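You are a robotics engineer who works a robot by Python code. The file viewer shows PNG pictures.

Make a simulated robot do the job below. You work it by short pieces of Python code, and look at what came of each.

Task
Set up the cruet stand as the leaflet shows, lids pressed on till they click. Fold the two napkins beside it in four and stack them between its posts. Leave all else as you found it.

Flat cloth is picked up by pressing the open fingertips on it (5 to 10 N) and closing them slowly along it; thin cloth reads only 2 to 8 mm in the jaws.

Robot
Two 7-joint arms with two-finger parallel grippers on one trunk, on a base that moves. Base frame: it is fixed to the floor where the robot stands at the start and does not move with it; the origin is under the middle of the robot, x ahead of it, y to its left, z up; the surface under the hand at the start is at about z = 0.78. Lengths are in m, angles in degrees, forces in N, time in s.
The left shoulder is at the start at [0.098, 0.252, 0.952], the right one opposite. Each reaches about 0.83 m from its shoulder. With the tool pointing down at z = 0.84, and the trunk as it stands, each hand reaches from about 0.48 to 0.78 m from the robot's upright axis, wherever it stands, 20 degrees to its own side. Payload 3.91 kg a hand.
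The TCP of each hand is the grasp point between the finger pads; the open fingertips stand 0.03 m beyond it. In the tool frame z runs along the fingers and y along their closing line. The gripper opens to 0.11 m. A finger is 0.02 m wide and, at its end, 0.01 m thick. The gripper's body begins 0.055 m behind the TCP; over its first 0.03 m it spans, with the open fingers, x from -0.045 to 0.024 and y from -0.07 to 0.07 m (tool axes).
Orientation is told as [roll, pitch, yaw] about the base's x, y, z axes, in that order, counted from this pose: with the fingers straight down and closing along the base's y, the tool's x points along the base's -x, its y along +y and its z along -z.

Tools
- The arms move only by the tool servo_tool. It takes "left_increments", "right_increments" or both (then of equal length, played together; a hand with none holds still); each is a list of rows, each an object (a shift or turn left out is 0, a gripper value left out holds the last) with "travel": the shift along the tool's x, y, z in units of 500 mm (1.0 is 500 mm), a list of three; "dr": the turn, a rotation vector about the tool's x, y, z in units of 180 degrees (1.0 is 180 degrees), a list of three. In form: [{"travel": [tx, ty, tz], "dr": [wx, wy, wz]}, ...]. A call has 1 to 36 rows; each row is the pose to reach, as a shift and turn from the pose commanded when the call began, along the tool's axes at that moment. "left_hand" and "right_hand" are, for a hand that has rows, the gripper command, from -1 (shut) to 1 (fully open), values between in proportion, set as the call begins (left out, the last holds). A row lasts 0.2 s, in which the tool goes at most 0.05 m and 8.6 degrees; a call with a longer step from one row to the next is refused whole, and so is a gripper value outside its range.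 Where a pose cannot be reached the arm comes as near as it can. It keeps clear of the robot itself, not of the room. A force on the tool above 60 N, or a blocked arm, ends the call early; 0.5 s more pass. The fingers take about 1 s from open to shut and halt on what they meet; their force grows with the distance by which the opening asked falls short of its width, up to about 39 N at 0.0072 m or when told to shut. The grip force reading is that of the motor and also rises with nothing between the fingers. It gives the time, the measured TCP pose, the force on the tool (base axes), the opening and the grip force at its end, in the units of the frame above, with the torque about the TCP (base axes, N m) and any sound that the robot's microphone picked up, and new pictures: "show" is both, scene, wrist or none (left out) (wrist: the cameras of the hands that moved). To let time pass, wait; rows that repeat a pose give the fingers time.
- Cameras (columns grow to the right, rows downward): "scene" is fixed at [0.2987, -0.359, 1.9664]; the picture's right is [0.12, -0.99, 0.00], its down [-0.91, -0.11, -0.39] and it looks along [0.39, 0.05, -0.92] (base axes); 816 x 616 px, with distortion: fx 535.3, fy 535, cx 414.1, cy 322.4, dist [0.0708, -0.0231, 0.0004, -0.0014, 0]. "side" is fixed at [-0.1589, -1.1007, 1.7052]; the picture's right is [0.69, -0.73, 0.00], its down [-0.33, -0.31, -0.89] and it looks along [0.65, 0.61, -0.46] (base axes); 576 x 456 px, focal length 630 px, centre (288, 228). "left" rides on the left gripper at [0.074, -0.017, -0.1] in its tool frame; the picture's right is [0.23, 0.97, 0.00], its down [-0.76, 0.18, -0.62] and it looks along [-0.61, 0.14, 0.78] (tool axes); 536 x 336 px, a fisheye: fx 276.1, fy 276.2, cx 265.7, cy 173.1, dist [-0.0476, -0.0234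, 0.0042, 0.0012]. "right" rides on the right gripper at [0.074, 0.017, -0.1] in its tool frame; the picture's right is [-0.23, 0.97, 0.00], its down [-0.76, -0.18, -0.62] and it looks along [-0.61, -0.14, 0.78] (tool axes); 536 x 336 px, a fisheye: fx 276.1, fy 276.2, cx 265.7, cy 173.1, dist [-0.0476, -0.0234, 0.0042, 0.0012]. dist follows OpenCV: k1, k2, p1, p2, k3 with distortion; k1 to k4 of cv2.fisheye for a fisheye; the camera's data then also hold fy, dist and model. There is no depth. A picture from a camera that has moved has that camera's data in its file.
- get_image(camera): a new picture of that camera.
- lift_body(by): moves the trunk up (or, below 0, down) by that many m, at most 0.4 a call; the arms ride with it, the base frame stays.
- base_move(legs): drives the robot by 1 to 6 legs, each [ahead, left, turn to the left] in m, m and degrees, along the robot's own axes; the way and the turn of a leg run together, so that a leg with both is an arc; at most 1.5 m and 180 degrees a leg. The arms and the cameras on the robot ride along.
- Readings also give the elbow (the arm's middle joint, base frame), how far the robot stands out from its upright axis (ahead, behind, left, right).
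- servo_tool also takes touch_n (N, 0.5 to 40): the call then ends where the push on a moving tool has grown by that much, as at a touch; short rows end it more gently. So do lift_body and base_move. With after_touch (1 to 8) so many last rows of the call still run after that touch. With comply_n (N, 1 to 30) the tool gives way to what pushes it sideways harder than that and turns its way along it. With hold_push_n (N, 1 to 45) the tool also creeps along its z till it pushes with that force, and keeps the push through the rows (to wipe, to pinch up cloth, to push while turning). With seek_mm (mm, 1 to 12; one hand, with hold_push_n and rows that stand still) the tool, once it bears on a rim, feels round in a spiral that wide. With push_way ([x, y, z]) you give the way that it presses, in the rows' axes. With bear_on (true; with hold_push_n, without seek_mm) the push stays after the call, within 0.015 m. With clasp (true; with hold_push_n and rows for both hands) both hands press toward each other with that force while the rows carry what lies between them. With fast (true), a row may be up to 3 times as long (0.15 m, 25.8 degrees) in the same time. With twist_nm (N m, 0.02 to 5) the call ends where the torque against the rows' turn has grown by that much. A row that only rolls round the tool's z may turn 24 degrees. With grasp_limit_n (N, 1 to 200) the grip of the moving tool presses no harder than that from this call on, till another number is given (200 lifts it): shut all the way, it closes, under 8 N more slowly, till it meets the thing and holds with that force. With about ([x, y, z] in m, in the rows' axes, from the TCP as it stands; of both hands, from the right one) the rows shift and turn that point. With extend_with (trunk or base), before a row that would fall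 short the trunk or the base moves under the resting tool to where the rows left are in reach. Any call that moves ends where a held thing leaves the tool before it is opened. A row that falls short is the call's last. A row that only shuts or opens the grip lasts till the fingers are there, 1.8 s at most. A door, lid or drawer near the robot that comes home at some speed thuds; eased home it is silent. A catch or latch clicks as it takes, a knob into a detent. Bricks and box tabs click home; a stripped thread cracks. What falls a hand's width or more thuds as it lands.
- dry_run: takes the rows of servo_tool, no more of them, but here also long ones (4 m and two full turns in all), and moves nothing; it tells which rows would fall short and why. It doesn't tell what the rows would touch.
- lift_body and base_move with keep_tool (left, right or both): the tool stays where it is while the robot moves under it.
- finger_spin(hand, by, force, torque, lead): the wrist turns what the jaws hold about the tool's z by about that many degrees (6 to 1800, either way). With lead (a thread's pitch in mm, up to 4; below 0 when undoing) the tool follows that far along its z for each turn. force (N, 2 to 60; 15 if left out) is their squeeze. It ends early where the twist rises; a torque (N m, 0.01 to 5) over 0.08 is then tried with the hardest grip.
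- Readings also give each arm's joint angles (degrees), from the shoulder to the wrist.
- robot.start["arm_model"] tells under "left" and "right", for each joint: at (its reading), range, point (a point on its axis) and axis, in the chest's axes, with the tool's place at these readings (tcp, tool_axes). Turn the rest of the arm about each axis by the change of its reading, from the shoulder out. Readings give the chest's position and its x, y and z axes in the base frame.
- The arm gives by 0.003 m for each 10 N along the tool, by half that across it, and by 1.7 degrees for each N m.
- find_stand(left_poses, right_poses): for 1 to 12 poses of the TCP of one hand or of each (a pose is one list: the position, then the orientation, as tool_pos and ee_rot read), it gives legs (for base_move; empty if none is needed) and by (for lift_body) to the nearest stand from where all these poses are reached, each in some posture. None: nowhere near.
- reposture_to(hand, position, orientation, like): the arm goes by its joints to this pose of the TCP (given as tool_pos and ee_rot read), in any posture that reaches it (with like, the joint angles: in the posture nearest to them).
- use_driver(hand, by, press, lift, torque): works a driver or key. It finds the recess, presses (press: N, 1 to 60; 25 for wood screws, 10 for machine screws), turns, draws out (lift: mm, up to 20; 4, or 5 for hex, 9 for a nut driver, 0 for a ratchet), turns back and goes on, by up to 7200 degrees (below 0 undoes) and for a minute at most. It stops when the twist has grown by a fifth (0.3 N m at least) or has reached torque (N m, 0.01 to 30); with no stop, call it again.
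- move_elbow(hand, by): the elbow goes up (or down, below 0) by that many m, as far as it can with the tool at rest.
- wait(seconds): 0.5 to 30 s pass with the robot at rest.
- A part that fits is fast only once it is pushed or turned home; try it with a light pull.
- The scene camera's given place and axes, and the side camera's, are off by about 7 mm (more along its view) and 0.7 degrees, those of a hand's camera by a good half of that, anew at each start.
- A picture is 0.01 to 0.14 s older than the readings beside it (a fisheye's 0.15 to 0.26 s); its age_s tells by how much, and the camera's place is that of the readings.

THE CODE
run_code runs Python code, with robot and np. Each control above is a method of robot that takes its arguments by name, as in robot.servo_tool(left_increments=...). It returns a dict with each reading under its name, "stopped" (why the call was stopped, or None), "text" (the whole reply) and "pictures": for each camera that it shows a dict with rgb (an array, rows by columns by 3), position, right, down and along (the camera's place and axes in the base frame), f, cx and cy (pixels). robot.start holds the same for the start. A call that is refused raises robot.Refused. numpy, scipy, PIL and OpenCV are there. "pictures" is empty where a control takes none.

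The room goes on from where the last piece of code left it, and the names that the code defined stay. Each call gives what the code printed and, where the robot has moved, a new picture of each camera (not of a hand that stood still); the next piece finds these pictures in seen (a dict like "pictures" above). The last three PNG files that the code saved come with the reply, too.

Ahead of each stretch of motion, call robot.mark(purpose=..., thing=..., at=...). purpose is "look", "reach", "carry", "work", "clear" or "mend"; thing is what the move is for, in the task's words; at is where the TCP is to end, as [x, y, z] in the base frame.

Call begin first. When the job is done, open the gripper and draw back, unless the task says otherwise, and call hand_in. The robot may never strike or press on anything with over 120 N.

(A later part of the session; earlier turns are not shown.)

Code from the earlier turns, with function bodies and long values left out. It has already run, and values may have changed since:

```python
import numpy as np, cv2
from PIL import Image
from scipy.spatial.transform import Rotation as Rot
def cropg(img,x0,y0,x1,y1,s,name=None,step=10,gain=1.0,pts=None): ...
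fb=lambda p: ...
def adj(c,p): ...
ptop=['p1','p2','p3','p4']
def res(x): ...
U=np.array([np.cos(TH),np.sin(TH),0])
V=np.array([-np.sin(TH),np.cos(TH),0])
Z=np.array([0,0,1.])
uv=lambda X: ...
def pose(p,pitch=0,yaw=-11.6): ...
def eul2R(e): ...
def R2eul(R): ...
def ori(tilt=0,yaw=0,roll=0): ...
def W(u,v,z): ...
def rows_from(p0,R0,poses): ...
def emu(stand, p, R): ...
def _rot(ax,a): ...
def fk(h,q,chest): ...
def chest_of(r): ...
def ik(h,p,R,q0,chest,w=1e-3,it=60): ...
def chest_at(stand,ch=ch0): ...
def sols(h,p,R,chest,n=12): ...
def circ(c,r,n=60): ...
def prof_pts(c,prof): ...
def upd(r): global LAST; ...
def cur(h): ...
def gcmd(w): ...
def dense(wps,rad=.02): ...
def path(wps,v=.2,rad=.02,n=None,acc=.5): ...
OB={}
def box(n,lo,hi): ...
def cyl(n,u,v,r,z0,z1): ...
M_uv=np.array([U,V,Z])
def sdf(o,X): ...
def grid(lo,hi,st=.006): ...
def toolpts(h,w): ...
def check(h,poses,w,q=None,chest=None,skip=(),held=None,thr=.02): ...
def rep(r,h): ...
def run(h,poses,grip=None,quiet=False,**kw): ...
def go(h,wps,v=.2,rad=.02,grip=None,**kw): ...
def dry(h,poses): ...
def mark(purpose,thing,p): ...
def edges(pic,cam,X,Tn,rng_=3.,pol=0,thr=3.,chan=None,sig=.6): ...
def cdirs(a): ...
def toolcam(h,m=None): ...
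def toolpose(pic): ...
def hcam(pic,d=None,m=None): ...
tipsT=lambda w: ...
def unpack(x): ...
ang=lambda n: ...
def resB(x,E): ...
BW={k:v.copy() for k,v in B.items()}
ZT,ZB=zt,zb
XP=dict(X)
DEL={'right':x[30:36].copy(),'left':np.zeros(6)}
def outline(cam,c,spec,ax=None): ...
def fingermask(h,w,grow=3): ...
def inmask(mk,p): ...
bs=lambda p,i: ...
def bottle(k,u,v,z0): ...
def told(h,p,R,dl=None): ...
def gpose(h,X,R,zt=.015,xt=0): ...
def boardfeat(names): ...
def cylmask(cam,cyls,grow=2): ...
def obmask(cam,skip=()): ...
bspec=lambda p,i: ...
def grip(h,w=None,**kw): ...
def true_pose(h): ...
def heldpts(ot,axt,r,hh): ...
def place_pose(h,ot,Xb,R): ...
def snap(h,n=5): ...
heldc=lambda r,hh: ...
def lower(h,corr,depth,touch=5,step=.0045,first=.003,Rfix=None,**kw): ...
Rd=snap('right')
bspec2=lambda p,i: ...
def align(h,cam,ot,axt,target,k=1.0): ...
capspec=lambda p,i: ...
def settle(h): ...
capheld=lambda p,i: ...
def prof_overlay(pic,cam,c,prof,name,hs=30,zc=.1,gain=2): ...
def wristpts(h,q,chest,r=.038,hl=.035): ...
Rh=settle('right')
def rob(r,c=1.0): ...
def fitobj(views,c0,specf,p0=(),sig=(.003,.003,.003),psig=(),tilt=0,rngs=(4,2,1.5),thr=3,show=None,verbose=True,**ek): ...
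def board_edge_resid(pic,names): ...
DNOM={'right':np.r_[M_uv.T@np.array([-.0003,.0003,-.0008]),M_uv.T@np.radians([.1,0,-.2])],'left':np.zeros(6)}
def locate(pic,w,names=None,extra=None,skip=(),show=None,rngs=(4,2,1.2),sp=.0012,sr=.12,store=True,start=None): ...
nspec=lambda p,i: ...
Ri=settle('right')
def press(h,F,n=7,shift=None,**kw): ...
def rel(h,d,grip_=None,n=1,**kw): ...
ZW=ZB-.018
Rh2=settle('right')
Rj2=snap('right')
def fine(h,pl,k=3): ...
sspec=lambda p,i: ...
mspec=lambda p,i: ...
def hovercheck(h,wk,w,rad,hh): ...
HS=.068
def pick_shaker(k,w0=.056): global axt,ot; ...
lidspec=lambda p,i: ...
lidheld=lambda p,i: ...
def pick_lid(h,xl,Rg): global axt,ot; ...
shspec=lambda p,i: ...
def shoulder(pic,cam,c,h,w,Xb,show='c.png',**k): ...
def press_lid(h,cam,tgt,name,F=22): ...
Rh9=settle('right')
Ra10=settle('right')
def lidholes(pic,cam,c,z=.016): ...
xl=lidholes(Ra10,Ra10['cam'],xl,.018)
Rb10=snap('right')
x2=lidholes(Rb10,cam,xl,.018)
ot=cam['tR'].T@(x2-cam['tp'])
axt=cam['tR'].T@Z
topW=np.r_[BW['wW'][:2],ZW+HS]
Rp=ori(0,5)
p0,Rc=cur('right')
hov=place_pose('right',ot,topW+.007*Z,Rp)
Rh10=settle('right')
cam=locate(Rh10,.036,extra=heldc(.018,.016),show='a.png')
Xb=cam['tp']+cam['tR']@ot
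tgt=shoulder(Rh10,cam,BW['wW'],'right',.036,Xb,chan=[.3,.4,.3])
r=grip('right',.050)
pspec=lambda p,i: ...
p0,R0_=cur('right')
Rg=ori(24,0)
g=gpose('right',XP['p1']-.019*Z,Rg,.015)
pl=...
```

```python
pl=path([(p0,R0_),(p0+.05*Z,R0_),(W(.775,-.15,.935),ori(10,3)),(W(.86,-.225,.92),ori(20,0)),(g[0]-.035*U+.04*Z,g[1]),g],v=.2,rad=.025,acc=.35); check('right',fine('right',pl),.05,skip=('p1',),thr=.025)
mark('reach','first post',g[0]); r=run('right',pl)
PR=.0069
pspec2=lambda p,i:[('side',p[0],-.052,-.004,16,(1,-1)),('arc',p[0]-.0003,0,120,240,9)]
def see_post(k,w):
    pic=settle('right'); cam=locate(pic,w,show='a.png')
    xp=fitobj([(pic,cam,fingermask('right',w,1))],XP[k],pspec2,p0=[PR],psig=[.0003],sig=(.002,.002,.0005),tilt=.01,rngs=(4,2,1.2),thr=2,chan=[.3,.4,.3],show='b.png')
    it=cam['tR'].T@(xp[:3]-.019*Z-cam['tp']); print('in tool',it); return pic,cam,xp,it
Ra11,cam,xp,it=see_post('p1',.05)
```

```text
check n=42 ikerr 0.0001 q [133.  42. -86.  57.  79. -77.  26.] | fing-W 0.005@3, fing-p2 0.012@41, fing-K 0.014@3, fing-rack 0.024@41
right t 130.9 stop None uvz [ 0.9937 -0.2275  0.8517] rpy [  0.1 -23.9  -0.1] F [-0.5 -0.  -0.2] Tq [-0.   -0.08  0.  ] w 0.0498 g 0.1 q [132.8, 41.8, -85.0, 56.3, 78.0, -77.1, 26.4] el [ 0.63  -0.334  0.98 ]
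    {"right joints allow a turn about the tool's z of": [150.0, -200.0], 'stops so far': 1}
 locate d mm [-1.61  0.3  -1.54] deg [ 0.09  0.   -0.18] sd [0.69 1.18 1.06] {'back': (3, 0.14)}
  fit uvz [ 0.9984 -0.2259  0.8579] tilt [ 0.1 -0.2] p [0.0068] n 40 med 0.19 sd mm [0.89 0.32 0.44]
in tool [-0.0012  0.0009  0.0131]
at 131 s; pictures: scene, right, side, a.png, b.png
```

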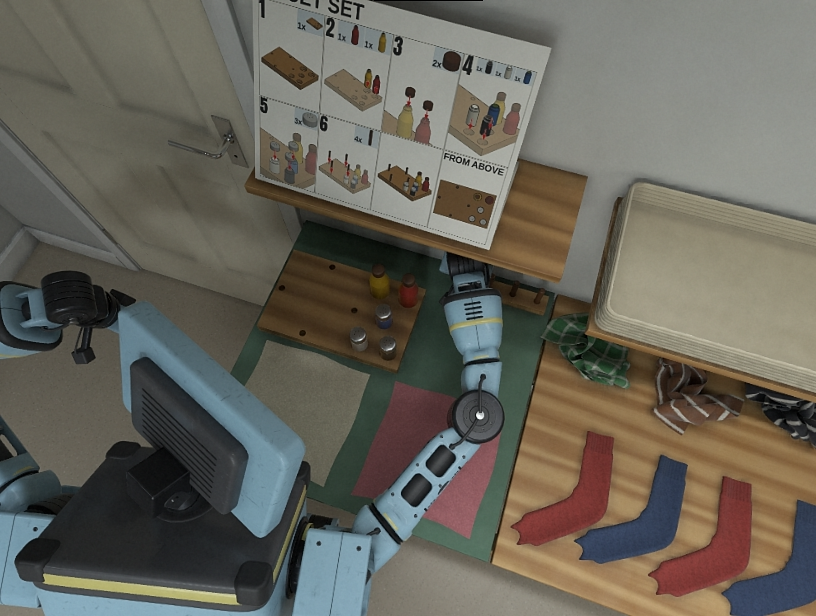

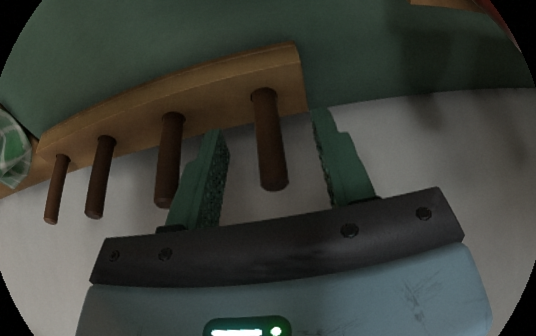

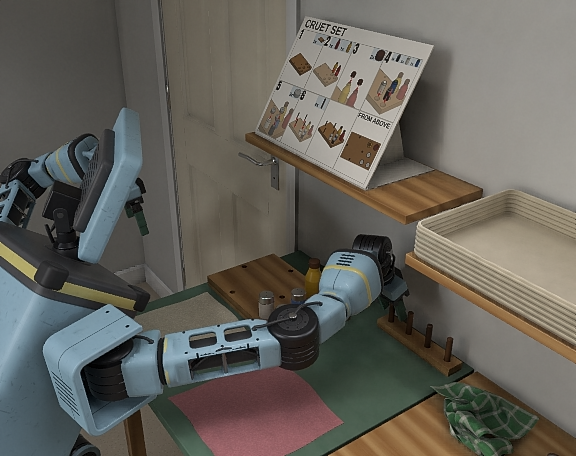

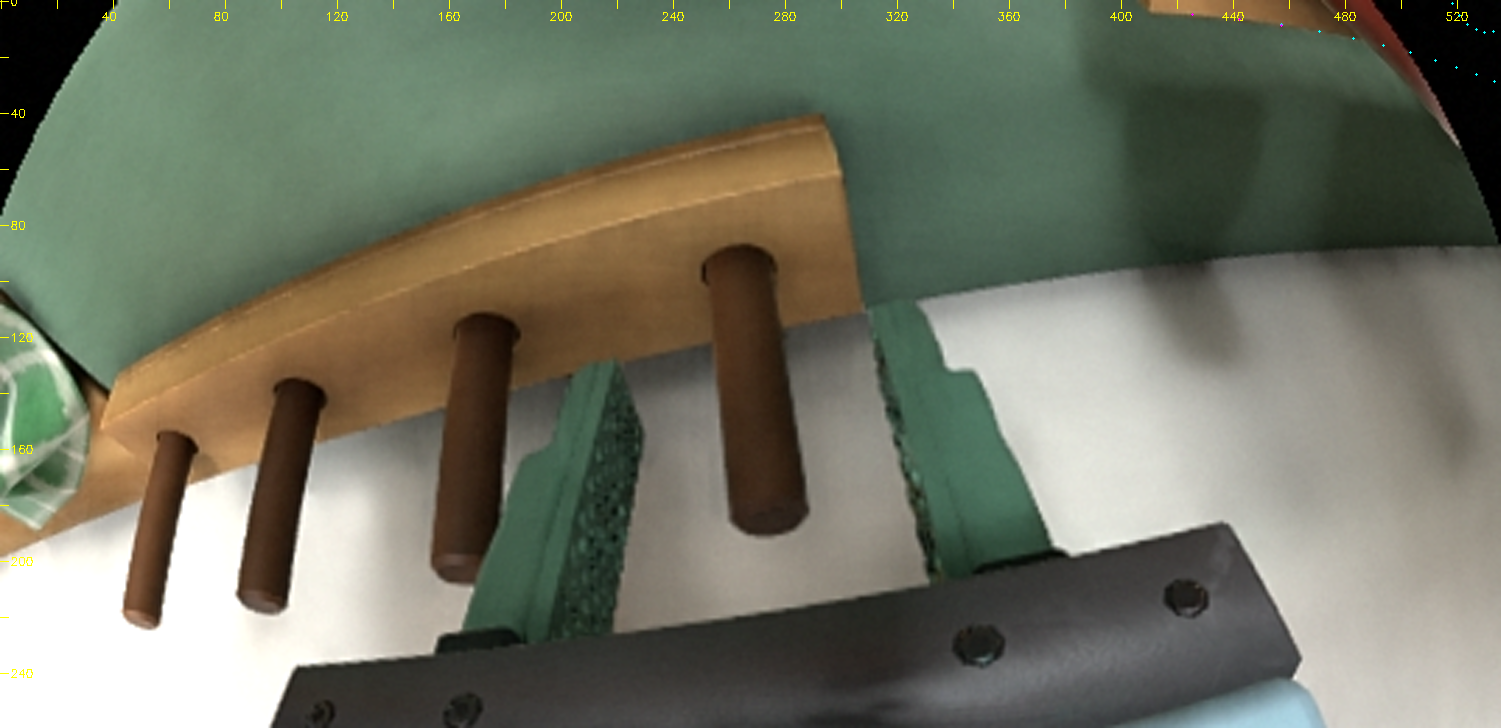

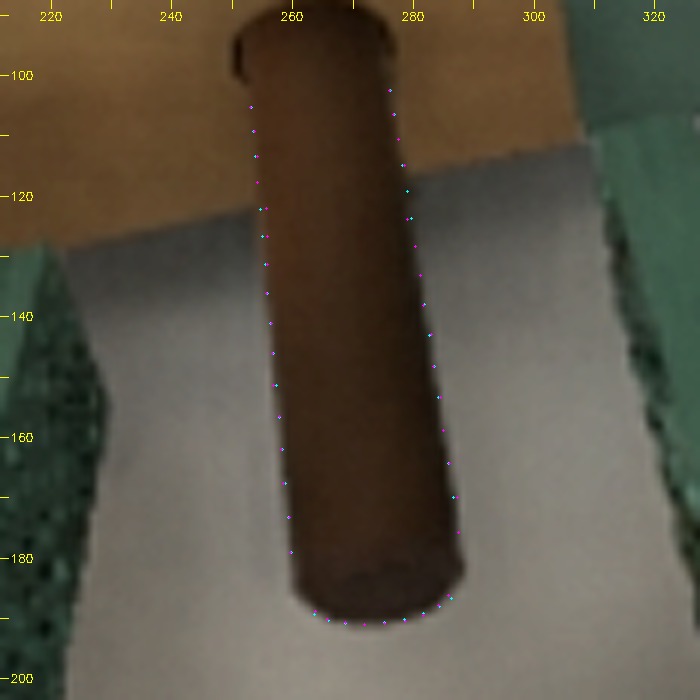

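```python
def take_post(k,xp,it,cam):
    global tt,axt
    p0,R0_=cur('right'); r=run('right',[(p0+R0_@np.array([0,it[1],0]),R0_)]*5,-1); assert .011<r['right_width']<.016
    pic=snap('right'); c_=hcam(pic,DEL['right']); pic['cam']=c_
    x2=fitobj([(pic,c_,None)],xp[:3],lambda p,i:[('side',p[0],-.054,-.04,6,(1,-1)),('side',p[0],-.008,-.003,3,(1,)),('arc',p[0]-.0003,0,125,235,9)],p0=[.0068],psig=[.0001],sig=(.0005,.001,.0005),tilt=.004,rngs=(2,1.5,1.2),thr=2,chan=[.3,.4,.3],show='c.png')
    tt=c_['tR'].T@(x2[:3]-c_['tp']); axt=c_['tR'].T@Rot.from_rotvec([x2[3],x2[4],0]).apply(Z); print('top in tool',tt,axt); return pic
Rb11=take_post('p1',xp,it,cam)
PL=.076; ot=tt-PL*axt
p0,Rc=cur('right'); DEL['right']=DNOM['right'].copy(); Rp=ori(24,18)
hov=place_pose('right',ot,BW['hL']+.010*Z,Rp)
pl=path([(p0,Rc),(p0+.045*Z,Rc),place_pose('right',ot,W(.985,-.15,ZB+.035),Rc),place_pose('right',ot,W(.985,.0,ZB+.035),ori(24,8)),place_pose('right',ot,W(.95,.09,ZB+.035),ori(24,14)),place_pose('right',ot,W(.845,.175,ZB+.025),Rp),hov],v=.18,rad=.03,acc=.3)
check('right',fine('right',pl),.014,skip=('p1','rack'),held=heldpts(ot,axt,.007,PL),thr=.03); dry('right',pl)
```

```text
right t 133.0 stop None uvz [ 0.993  -0.2257  0.8521] rpy [  0.1 -24.   -0.1] F [-0.7 -0.1 -0.2] Tq [ 0.   -0.11  0.  ] w 0.0125 g 38.7 q [132.9, 41.8, -85.0, 56.8, 77.9, -77.2, 26.8] el [ 0.63  -0.334  0.98 ]
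    {'left_mean force': [-0.12, -0.05, -0.24], 'right_mean force': [-0.53, 0.01, -0.02], "right joints allow a turn about the tool's z of": [150.0, -200.0], 'stops so far': 1}
  fit uvz [ 0.9984 -0.2254  0.8579] tilt [-0. -0.] p [0.0068] n 18 med 0.12 sd mm [0.44 0.23 0.23]
top in tool [-0.0093  0.0001 -0.004 ] [-0.4057  0.0041 -0.914 ]
 check n=54 ikerr 0.0001 q [138.   6. -85.  70.  77. -86.  58.] | held-table 0.006@0, held-board 0.011@53
every row is in reach
at 133 s; pictures: scene, right, side, c.png
```

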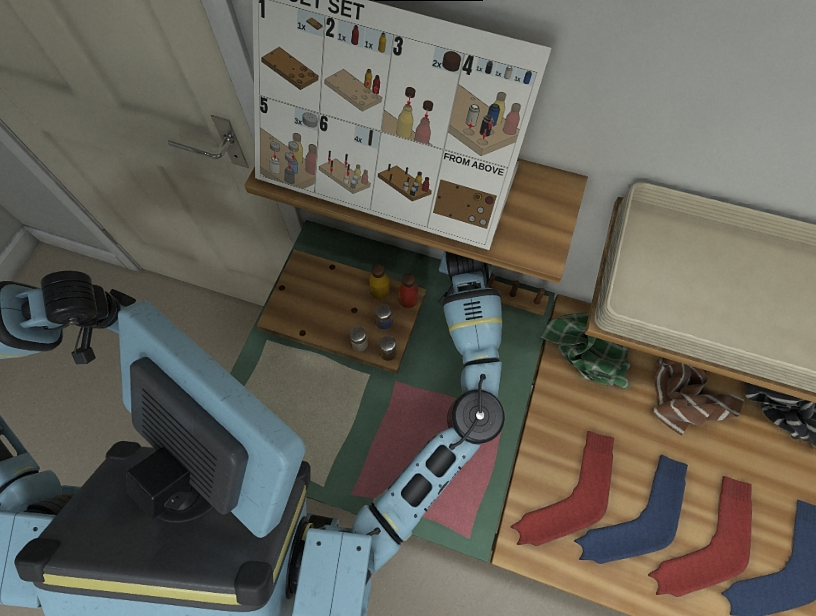

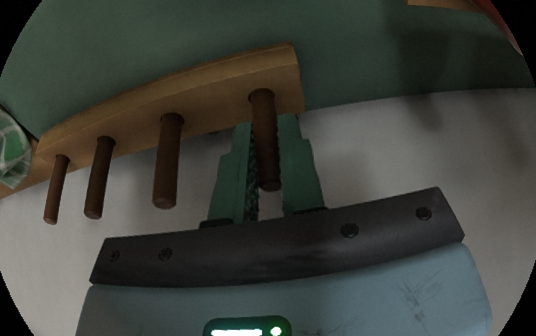

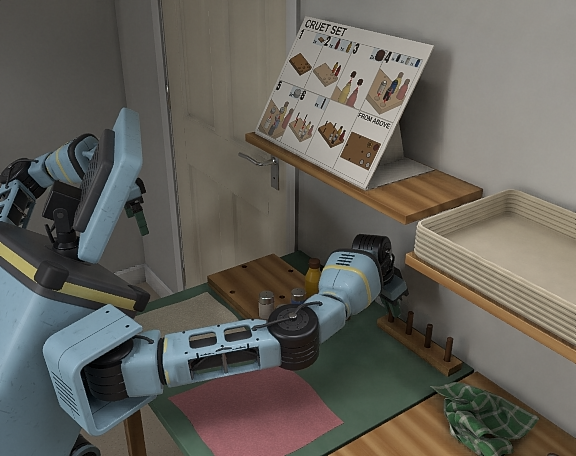

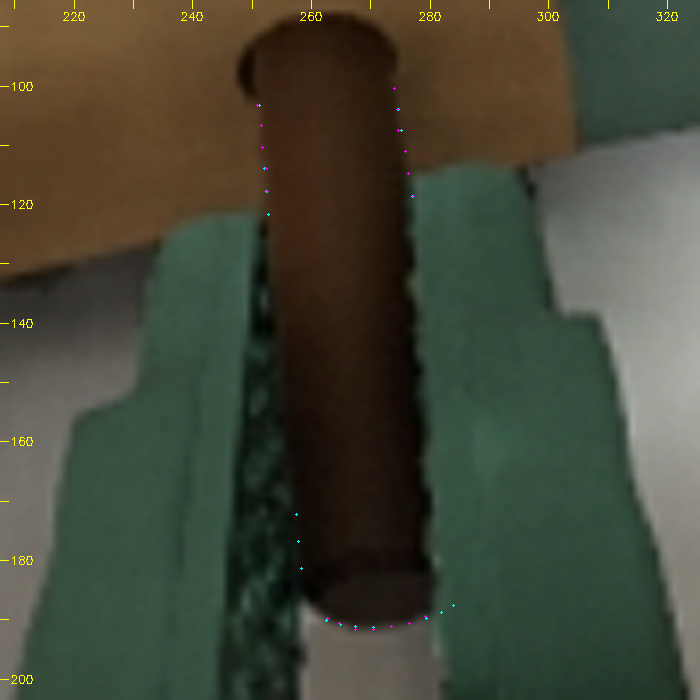

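```python
pl=path([(p0,Rc),(p0+.058*Z,Rc),place_pose('right',ot,W(.985,-.15,ZB+.035),Rc),place_pose('right',ot,W(.985,.0,ZB+.035),ori(24,8)),place_pose('right',ot,W(.95,.09,ZB+.035),ori(24,14)),place_pose('right',ot,W(.845,.175,ZB+.025),Rp),hov],v=.18,rad=.025,acc=.25)
print([(M_uv@(p-p0)*1e3).round(1).tolist() for p,_ in pl[:5]])
mark('carry','first post',hov[0]-.03*Z); r=run('right',pl); del OB['p1']
Rh11=settle('right'); cam=locate(Rh11,.0135,extra=heldc(.007,PL),show='a.png')
Xb=cam['tp']+cam['tR']@ot; print('off',(uv(Xb)-uv(BW['hL']))*1e3,M_uv@cam['tR']@axt)
prof_overlay(Rh11,cam,Xb,[(.0069,0),(.0069,.01)],'b.png',hs=35,zc=0,gain=2.2)
```

```text
[[-0.0, -0.0, 4.6], [-0.0, 0.0, 18.3], [-0.1, 0.6, 41.2], [-4.3, 22.1, 58.8], [-10.8, 55.9, 60.6]]
right t 137.1 stop None uvz [0.8252 0.1798 0.8875] rpy [ -0.2 -24.1  18.4] F [-0.6 -0.  -0.7] Tq [ 0.01 -0.12 -0.01] w 0.0125 g 39.3 q [138.2, 6.4, -86.4, 71.0, 77.4, -85.0, 58.0] el [ 0.653 -0.133  1.016]
    {"right joints allow a turn about the tool's z of": [140.0, -230.0], 'stops so far': 1}
 locate d mm [-0.76  0.73 -0.34] deg [ 0.14  0.17 -0.3 ] sd [0.31 0.19 0.3 ] {'hR': (14, 0.14), 'hB': (14, 0.17), 'hL': (7, 0.26), 'back': (17, 0.21), 'left': (11, 0.18)}
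off [-1.4619 -0.6746  9.8155] [-0.0019  0.0034  1.    ]
at 138 s; pictures: scene, right, side, a.png, b.png
```

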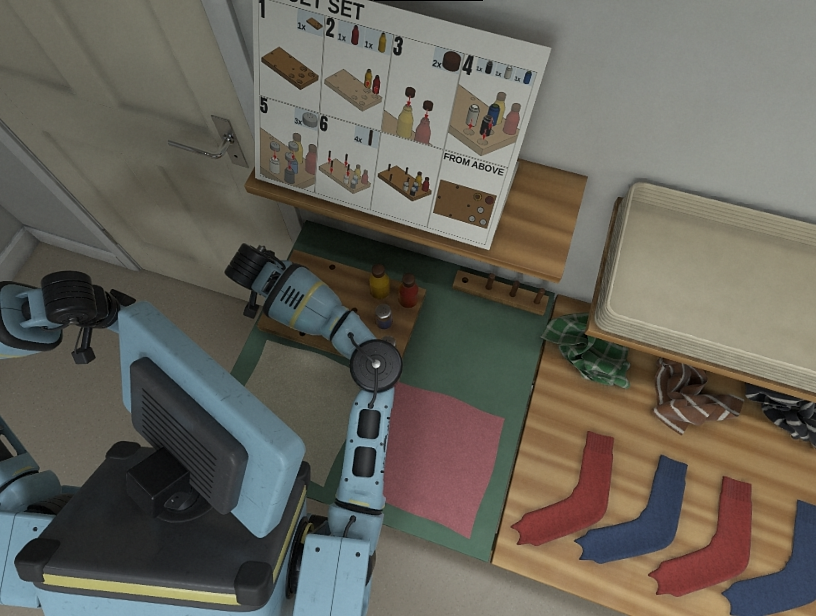

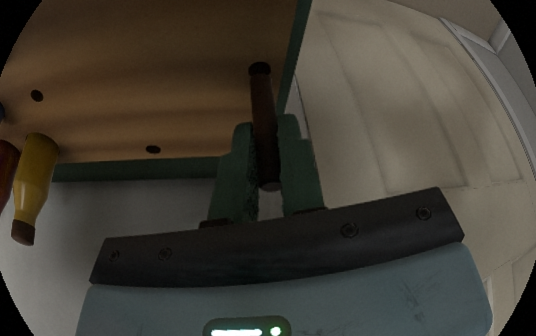

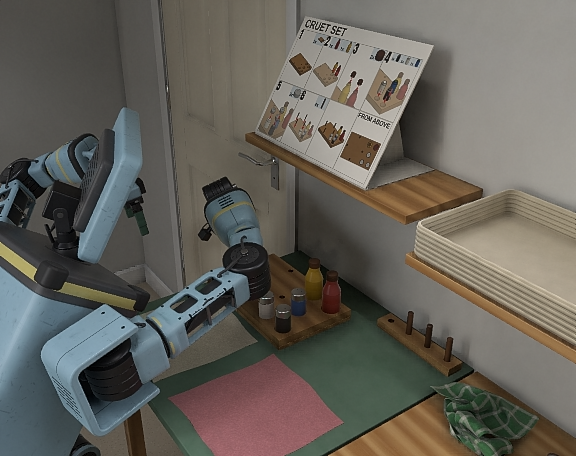

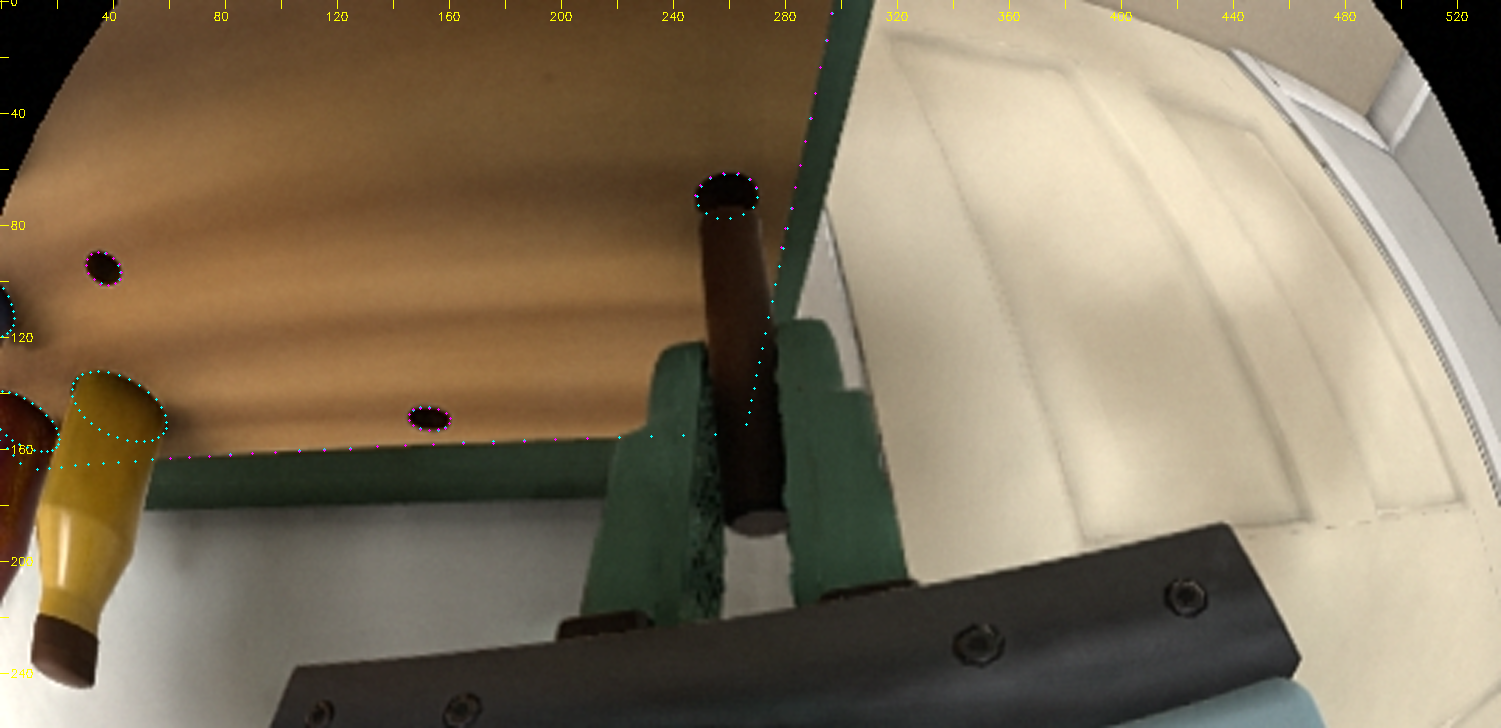

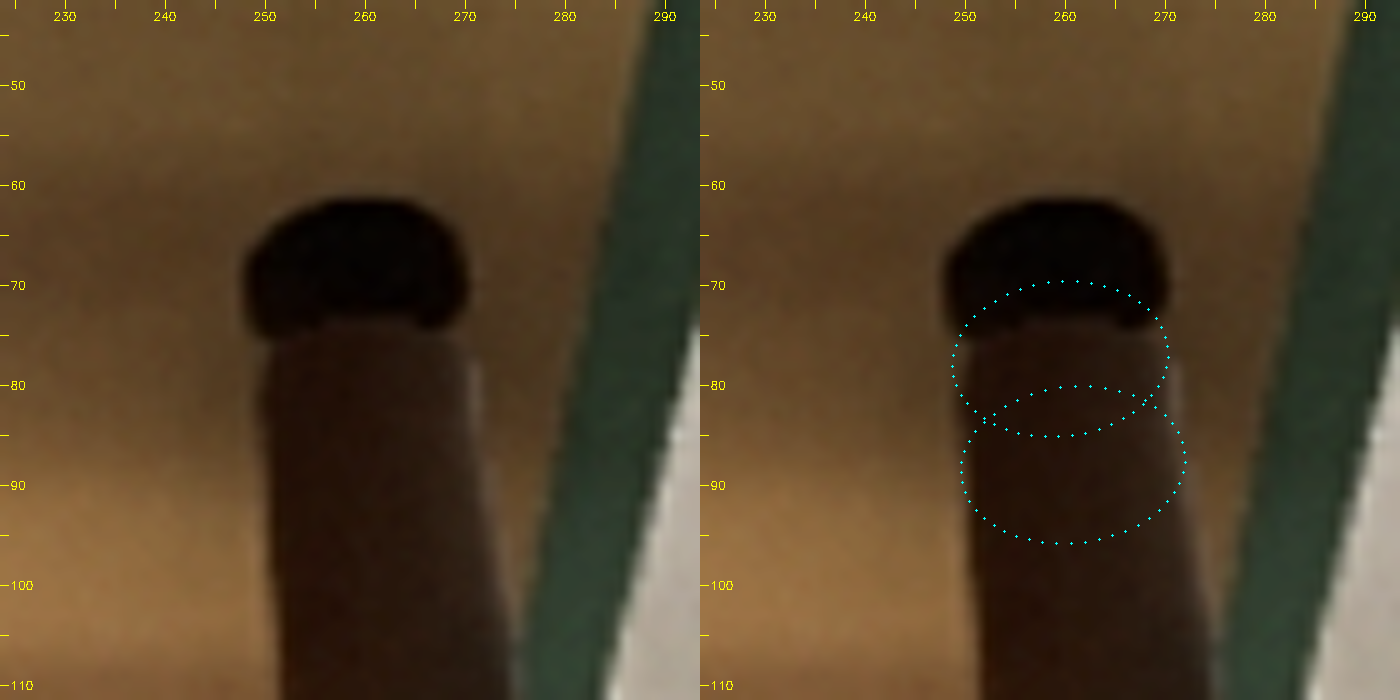

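```python
PL=.074; ot=tt-PL*axt
corr,hz,Rf=align('right',cam,ot,axt,BW['hL']-.0002*U,.6); print(M_uv@corr,hz)
r=lower('right',corr,hz+.026,Rfix=Rf,first=.003,touch=6)
Ri11=snap('right'); cam=locate(Ri11,.0135,extra=heldc(.007,PL)); Xb=cam['tp']+cam['tR']@ot; print('off',(uv(Xb)-uv(BW['hL']))*1e3,M_uv@cam['tR']@axt)
prof_overlay(Ri11,cam,BW['hL'],[(.0073,0)],'b.png',hs=30,zc=0,gain=2.5)
```

```text
[0.0013 0.0005 0.    ] 0.011812025720114971
right t 140.1 stop stopped in row 9 (right hand): the force on the tool changed by as much as was asked; the commanded pose now lies on the row's line, as far along as the tool got uvz [0.8265 0.1799 0.857 ] rpy [ -0.2 -24.1  18.5] F [-0.5 -0.4  0.3] Tq [ 0.05 -0.09  0.01] w 0.0125 g 39.5 q [135.2, 6.9, -87.3, 72.3, 74.9, -83.1, 59.1] el [ 0.656 -0.134  0.998]
    {"right joints allow a turn about the tool's z of": [140.0, -230.0], 'stops so far': 1, 'stopped in row 9 (right hand)': "the force on the tool changed by as much as was asked; the commanded pose now lies on the row's line, as far along as the tool got"}
   sank mm 30.9
 locate d mm [-0.78  0.69 -0.53] deg [ 0.08  0.16 -0.24] sd [0.42 0.22 0.28] {'hR': (14, 0.13), 'hB': (14, 0.13), 'back': (16, 0.18), 'left': (9, 0.26)}
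off [ -0.4042  -0.5358 -19.0777] [-0.002   0.0042  1.    ]
at 140 s; pictures: scene, right, side, b.png
```

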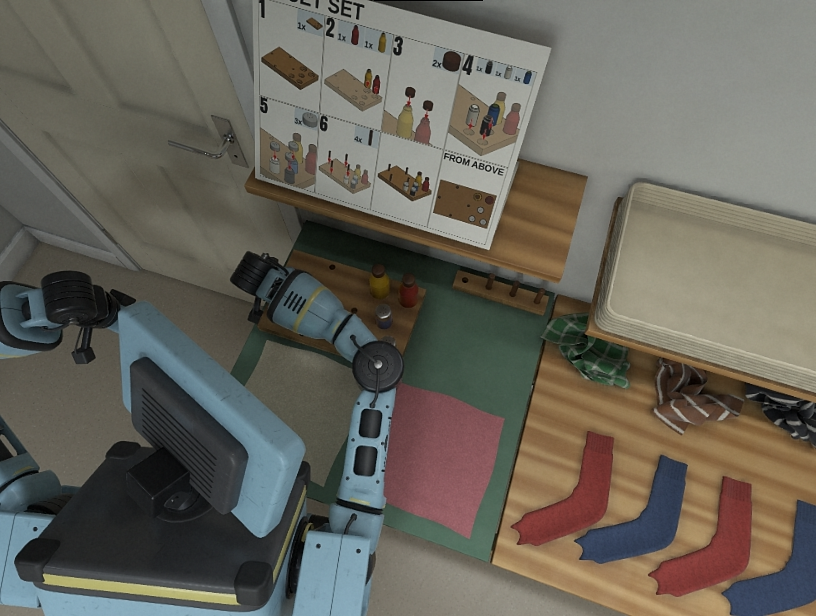

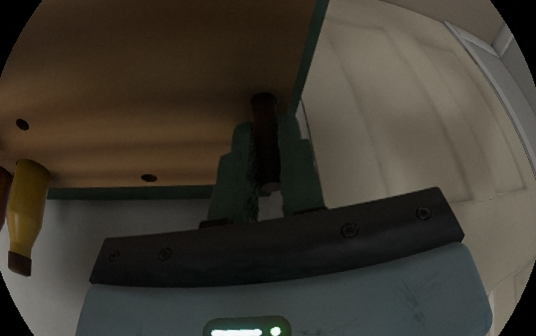

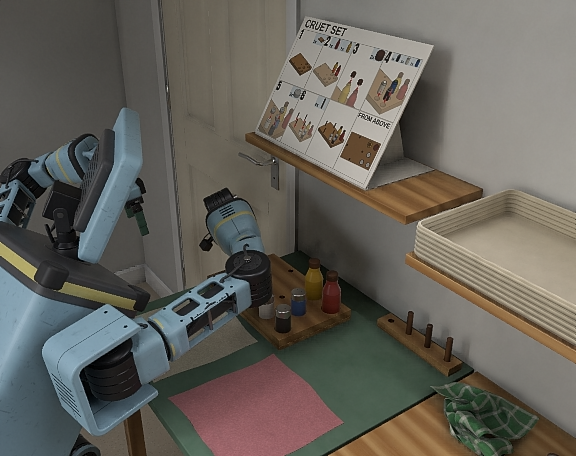

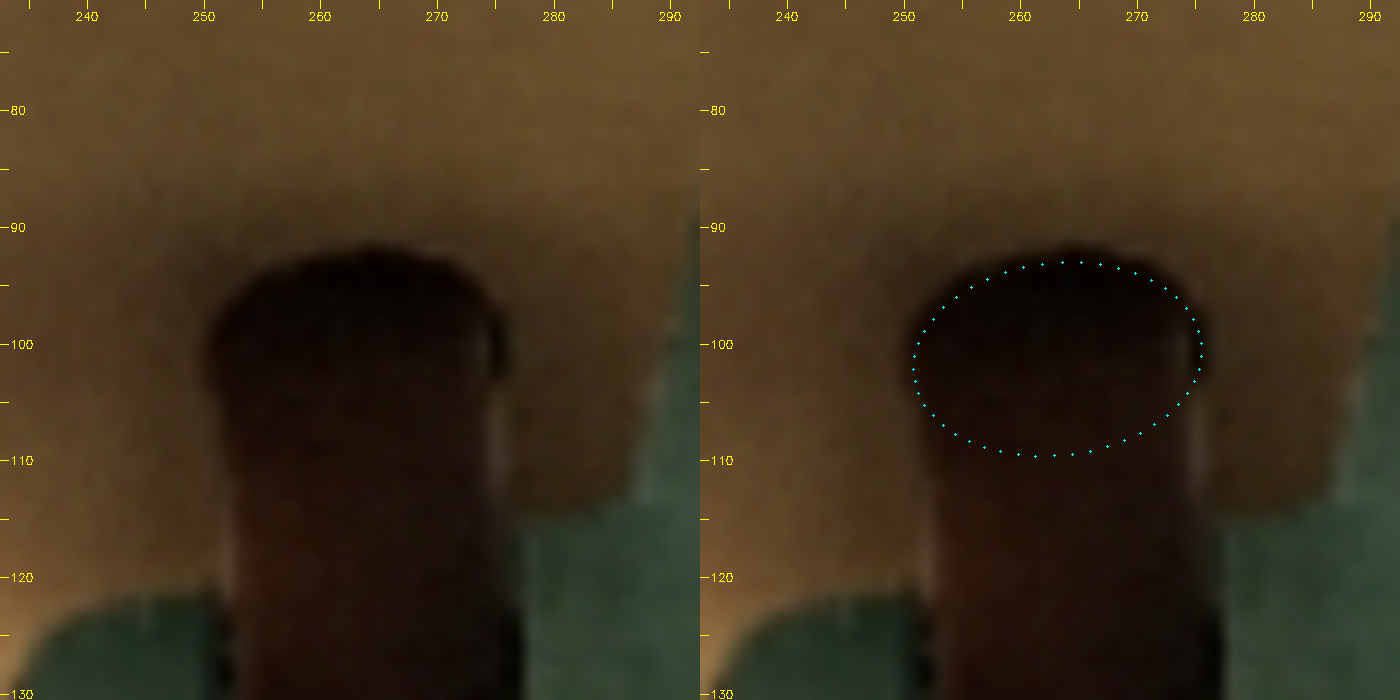

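```python
mark('work','press the first post home',cur('right')[0]-.002*Z)
r=press('right',22,6)
Rj11=snap('right'); cam=locate(Rj11,.0135,extra=heldc(.007,PL)); Xb=cam['tp']+cam['tR']@ot; print('off',(uv(Xb)-uv(BW['hL']))*1e3,M_uv@cam['tR']@axt)
a=cropg(Ri11['rgb'],235,80,305,200,6,gain=2.5); b=cropg(Rj11['rgb'],235,80,305,200,6,gain=2.5); Image.fromarray(np.hstack([a,b])).save('b.png')
```

```text
right t 141.5 stop None uvz [0.8257 0.18   0.8569] rpy [ -0.2 -24.9  18.4] F [-1.3 -2.3 22.2] Tq [-0.08 -0.13 -0.01] w 0.0125 g 39.0 q [134.8, 7.0, -87.2, 72.9, 74.0, -82.8, 59.5] el [ 0.657 -0.136  0.996]
    {'left_mean force': [-0.06, -0.07, -0.49], 'right_mean force': [-1.44, -1.77, 17.02], "right joints allow a turn about the tool's z of": [140.0, -230.0], 'stops so far': 1}
   moved mm [-0.7 -0.1 -0.3]
 locate d mm [-1.24  0.53 -0.31] deg [ 0.07  0.14 -0.22] sd [0.42 0.21 0.27] {'hR': (14, 0.15), 'hB': (14, 0.08), 'back': (16, 0.22), 'left': (10, 0.14)}
off [ -0.7426  -0.2275 -19.1016] [-0.0149 -0.0007  0.9999]
at 142 s; pictures: scene, side, b.png
```

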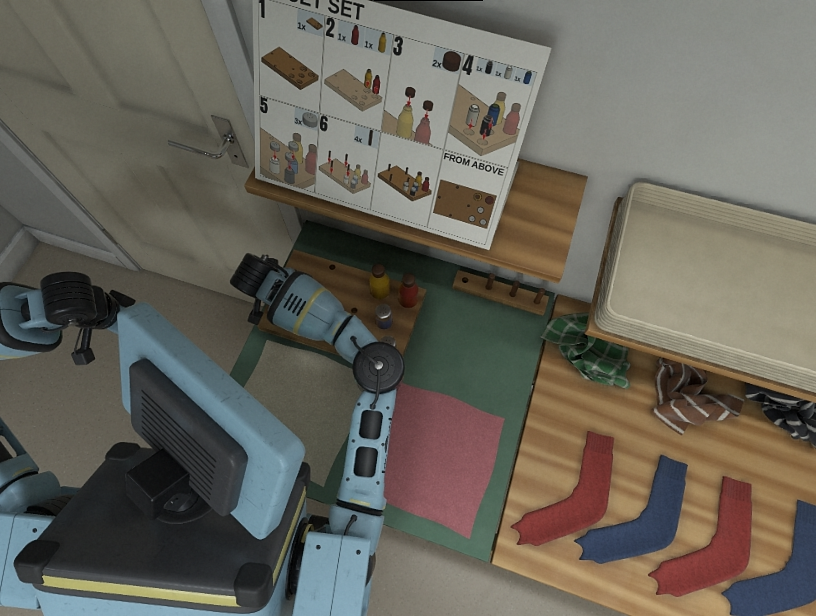

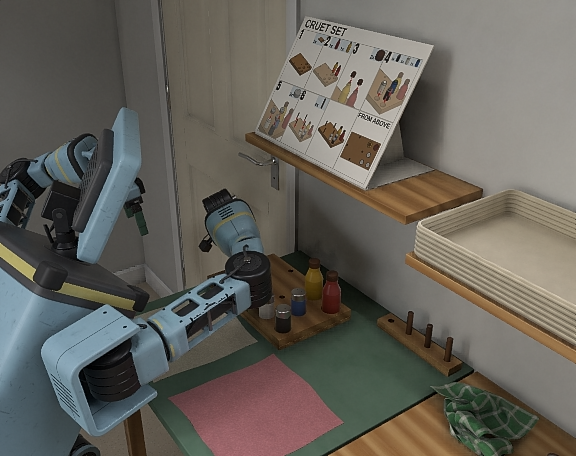

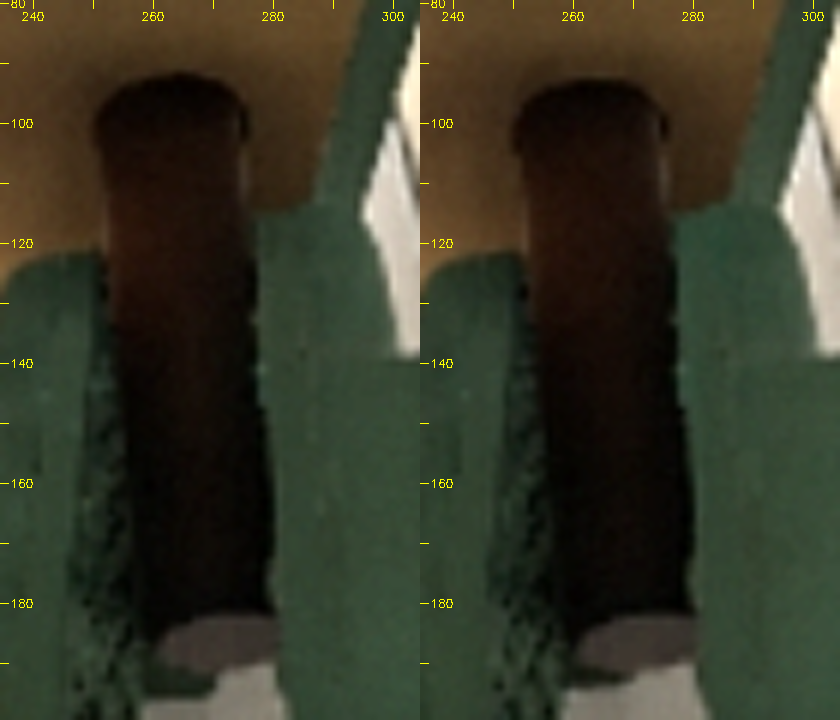

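```python
mark('clear','first post',cur('right')[0])
r=rel('right',.011*Z,n=2); r=grip('right',.036)
cyl('PL',*uv(BW['hL'])[:2],.007,ZB,.865)
DP=np.r_[M_uv.T@np.array([-.0014,.0001,-.0016]),DNOM['right'][3:]]
p0,R0_=cur('right'); DEL['right']=DP.copy()
Rg=ori(24,0); g=gpose('right',XP['p2']-.019*Z+.0005*V,Rg,.015)
pl=path([(p0,R0_),(p0+.058*Z-.005*U,R0_),(W(.93,.09,.915),ori(24,14)),(W(.978,.0,.915),ori(24,8)),(W(.978,-.2,.912),Rg),(g[0]-.018*U+.058*Z,g[1]),g],v=.22,rad=.03,acc=.35); check('right',fine('right',pl),.036,skip=('p2',),thr=.025); dry('right',pl)
```

```text
right t 142.1 stop None uvz [0.8264 0.1804 0.8571] rpy [ -0.2 -24.1  18.5] F [-1.2 -0.8  3. ] Tq [-0.01 -0.06 -0.01] w 0.0125 g 39.4 q [134.9, 6.8, -86.9, 72.2, 74.5, -83.3, 59.0] el [ 0.657 -0.135  0.997]
    {"right joints allow a turn about the tool's z of": [140.0, -230.0], 'stops so far': 1}
right t 142.7 stop None uvz [0.8265 0.1804 0.8551] rpy [ -0.2 -24.1  18.5] F [-0.7 -0.2  0. ] Tq [ 0.04 -0.09  0.  ] w 0.0356 g 0.0 q [134.8, 6.8, -87.0, 72.3, 74.4, -83.3, 59.0] el [ 0.656 -0.135  0.996]
    {'left_mean force': [0.04, -0.07, -0.05], 'right_mean force': [-0.91, -0.33, 1.06], "right joints allow a turn about the tool's z of": [140.0, -230.0], 'stops so far': 1}
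 check n=54 ikerr 0.0001 q [133.  46. -84.  53.  79. -77.  19.] | fing-PL 0.007@7, fing-board 0.017@0, fing-p3 0.019@53, fing-rack 0.024@53
every row is in reach
at 143 s; pictures: scene, right, side
```

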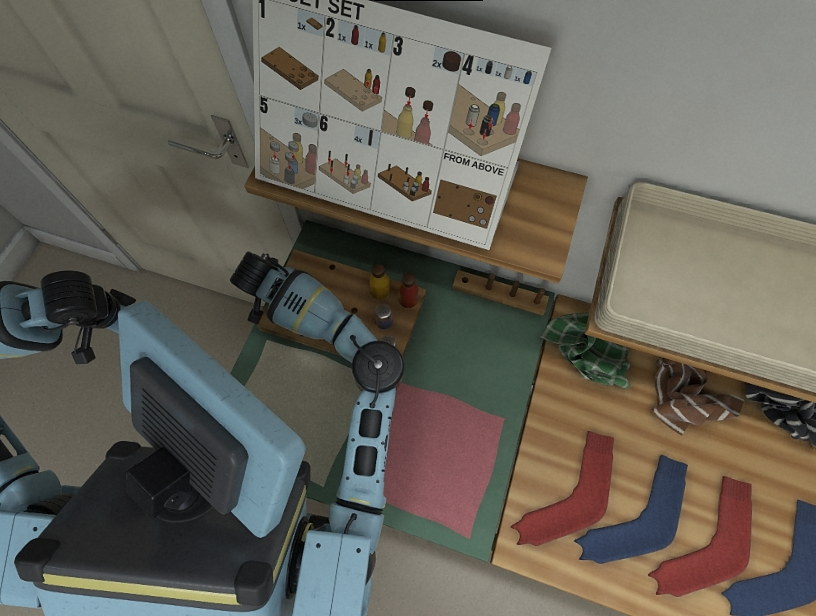

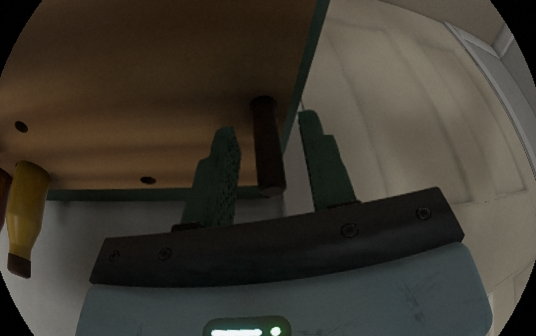

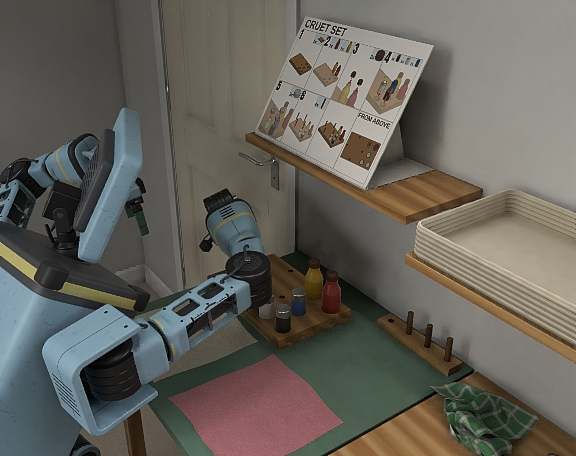

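```python
pl=path([(p0,R0_),(p0+.066*Z-.008*U,R0_),(W(.93,.09,.918),ori(24,14)),(W(.978,.0,.915),ori(24,8)),(W(.978,-.2,.912),Rg),(g[0]-.018*U+.058*Z,g[1]),g],v=.22,rad=.025,acc=.3)
mark('reach','second post',g[0]); r=run('right',pl)
Ra12,cam,xp,it=see_post('p2',.036); assert abs(it[1])<.004 and abs(it[0])<.005
Rb12=take_post('p2',xp,it,cam); ot=tt-PL*axt
p0,Rc=cur('right'); DEL['right']=Rh11['dl']*.5+DP*.5; Rp=ori(24,14)
hov=place_pose('right',ot,BW['hB']+.008*Z,Rp)
pl=path([(p0,Rc),(p0+.058*Z,Rc),place_pose('right',ot,W(.985,-.2,ZB+.036),Rc),place_pose('right',ot,W(.985,.0,ZB+.036),ori(24,9)),place_pose('right',ot,W(.935,.08,ZB+.025),Rp),hov],v=.19,rad=.025,acc=.25)
check('right',fine('right',pl),.014,skip=('p2','rack'),held=heldpts(ot,axt,.007,PL),thr=.03); dry('right',pl)
```

```text
right t 146.8 stop None uvz [ 0.9943 -0.286   0.8536] rpy [  0.1 -23.6   0.2] F [-0.8  0.1 -0.1] Tq [-0.03 -0.11 -0.01] w 0.0356 g 0.1 q [132.2, 45.4, -82.9, 52.4, 79.0, -77.2, 18.1] el [ 0.621 -0.352  0.978]
    {"right joints allow a turn about the tool's z of": [150.0, -190.0], 'stops so far': 1}
 locate d mm [-0.3  0.3 -0.8] deg [ 0.1  0.  -0.2] sd [1.2 1.2 1.2] {}
  fit uvz [ 1.0012 -0.286   0.8582] tilt [ 0.1 -0.3] p [0.0069] n 41 med 0.23 sd mm [0.86 0.31 0.44]
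in tool [-0.0012 -0.0005  0.0159]
right t 148.9 stop None uvz [ 0.9941 -0.286   0.8531] rpy [  0.1 -23.6   0.2] F [-0.4  0.   0.1] Tq [-0.01 -0.09  0.  ] w 0.0129 g 39.2 q [132.1, 45.5, -82.9, 52.6, 79.0, -77.1, 18.2] el [ 0.621 -0.353  0.978]
    {'left_mean force': [-0.12, 0.01, -0.3], 'right_mean force': [-0.51, 0.29, 0.09], "right joints allow a turn about the tool's z of": [150.0, -190.0], 'stops so far': 1}
  fit uvz [ 1.0012 -0.286   0.8583] tilt [ 0.1 -0. ] p [0.0067] n 20 med 0.17 sd mm [0.43 0.21 0.23]
top in tool [-0.0094 -0.0003 -0.0022] [-0.4002  0.0017 -0.9164]
 check n=48 ikerr 0.0001 q [136.  13. -84.  60.  76. -83.  44.] | held-table 0.007@0, held-board 0.009@47, fing-p3 0.030@0
every row is in reach
at 149 s; pictures: scene, right, side, a.png, b.png, c.png
```

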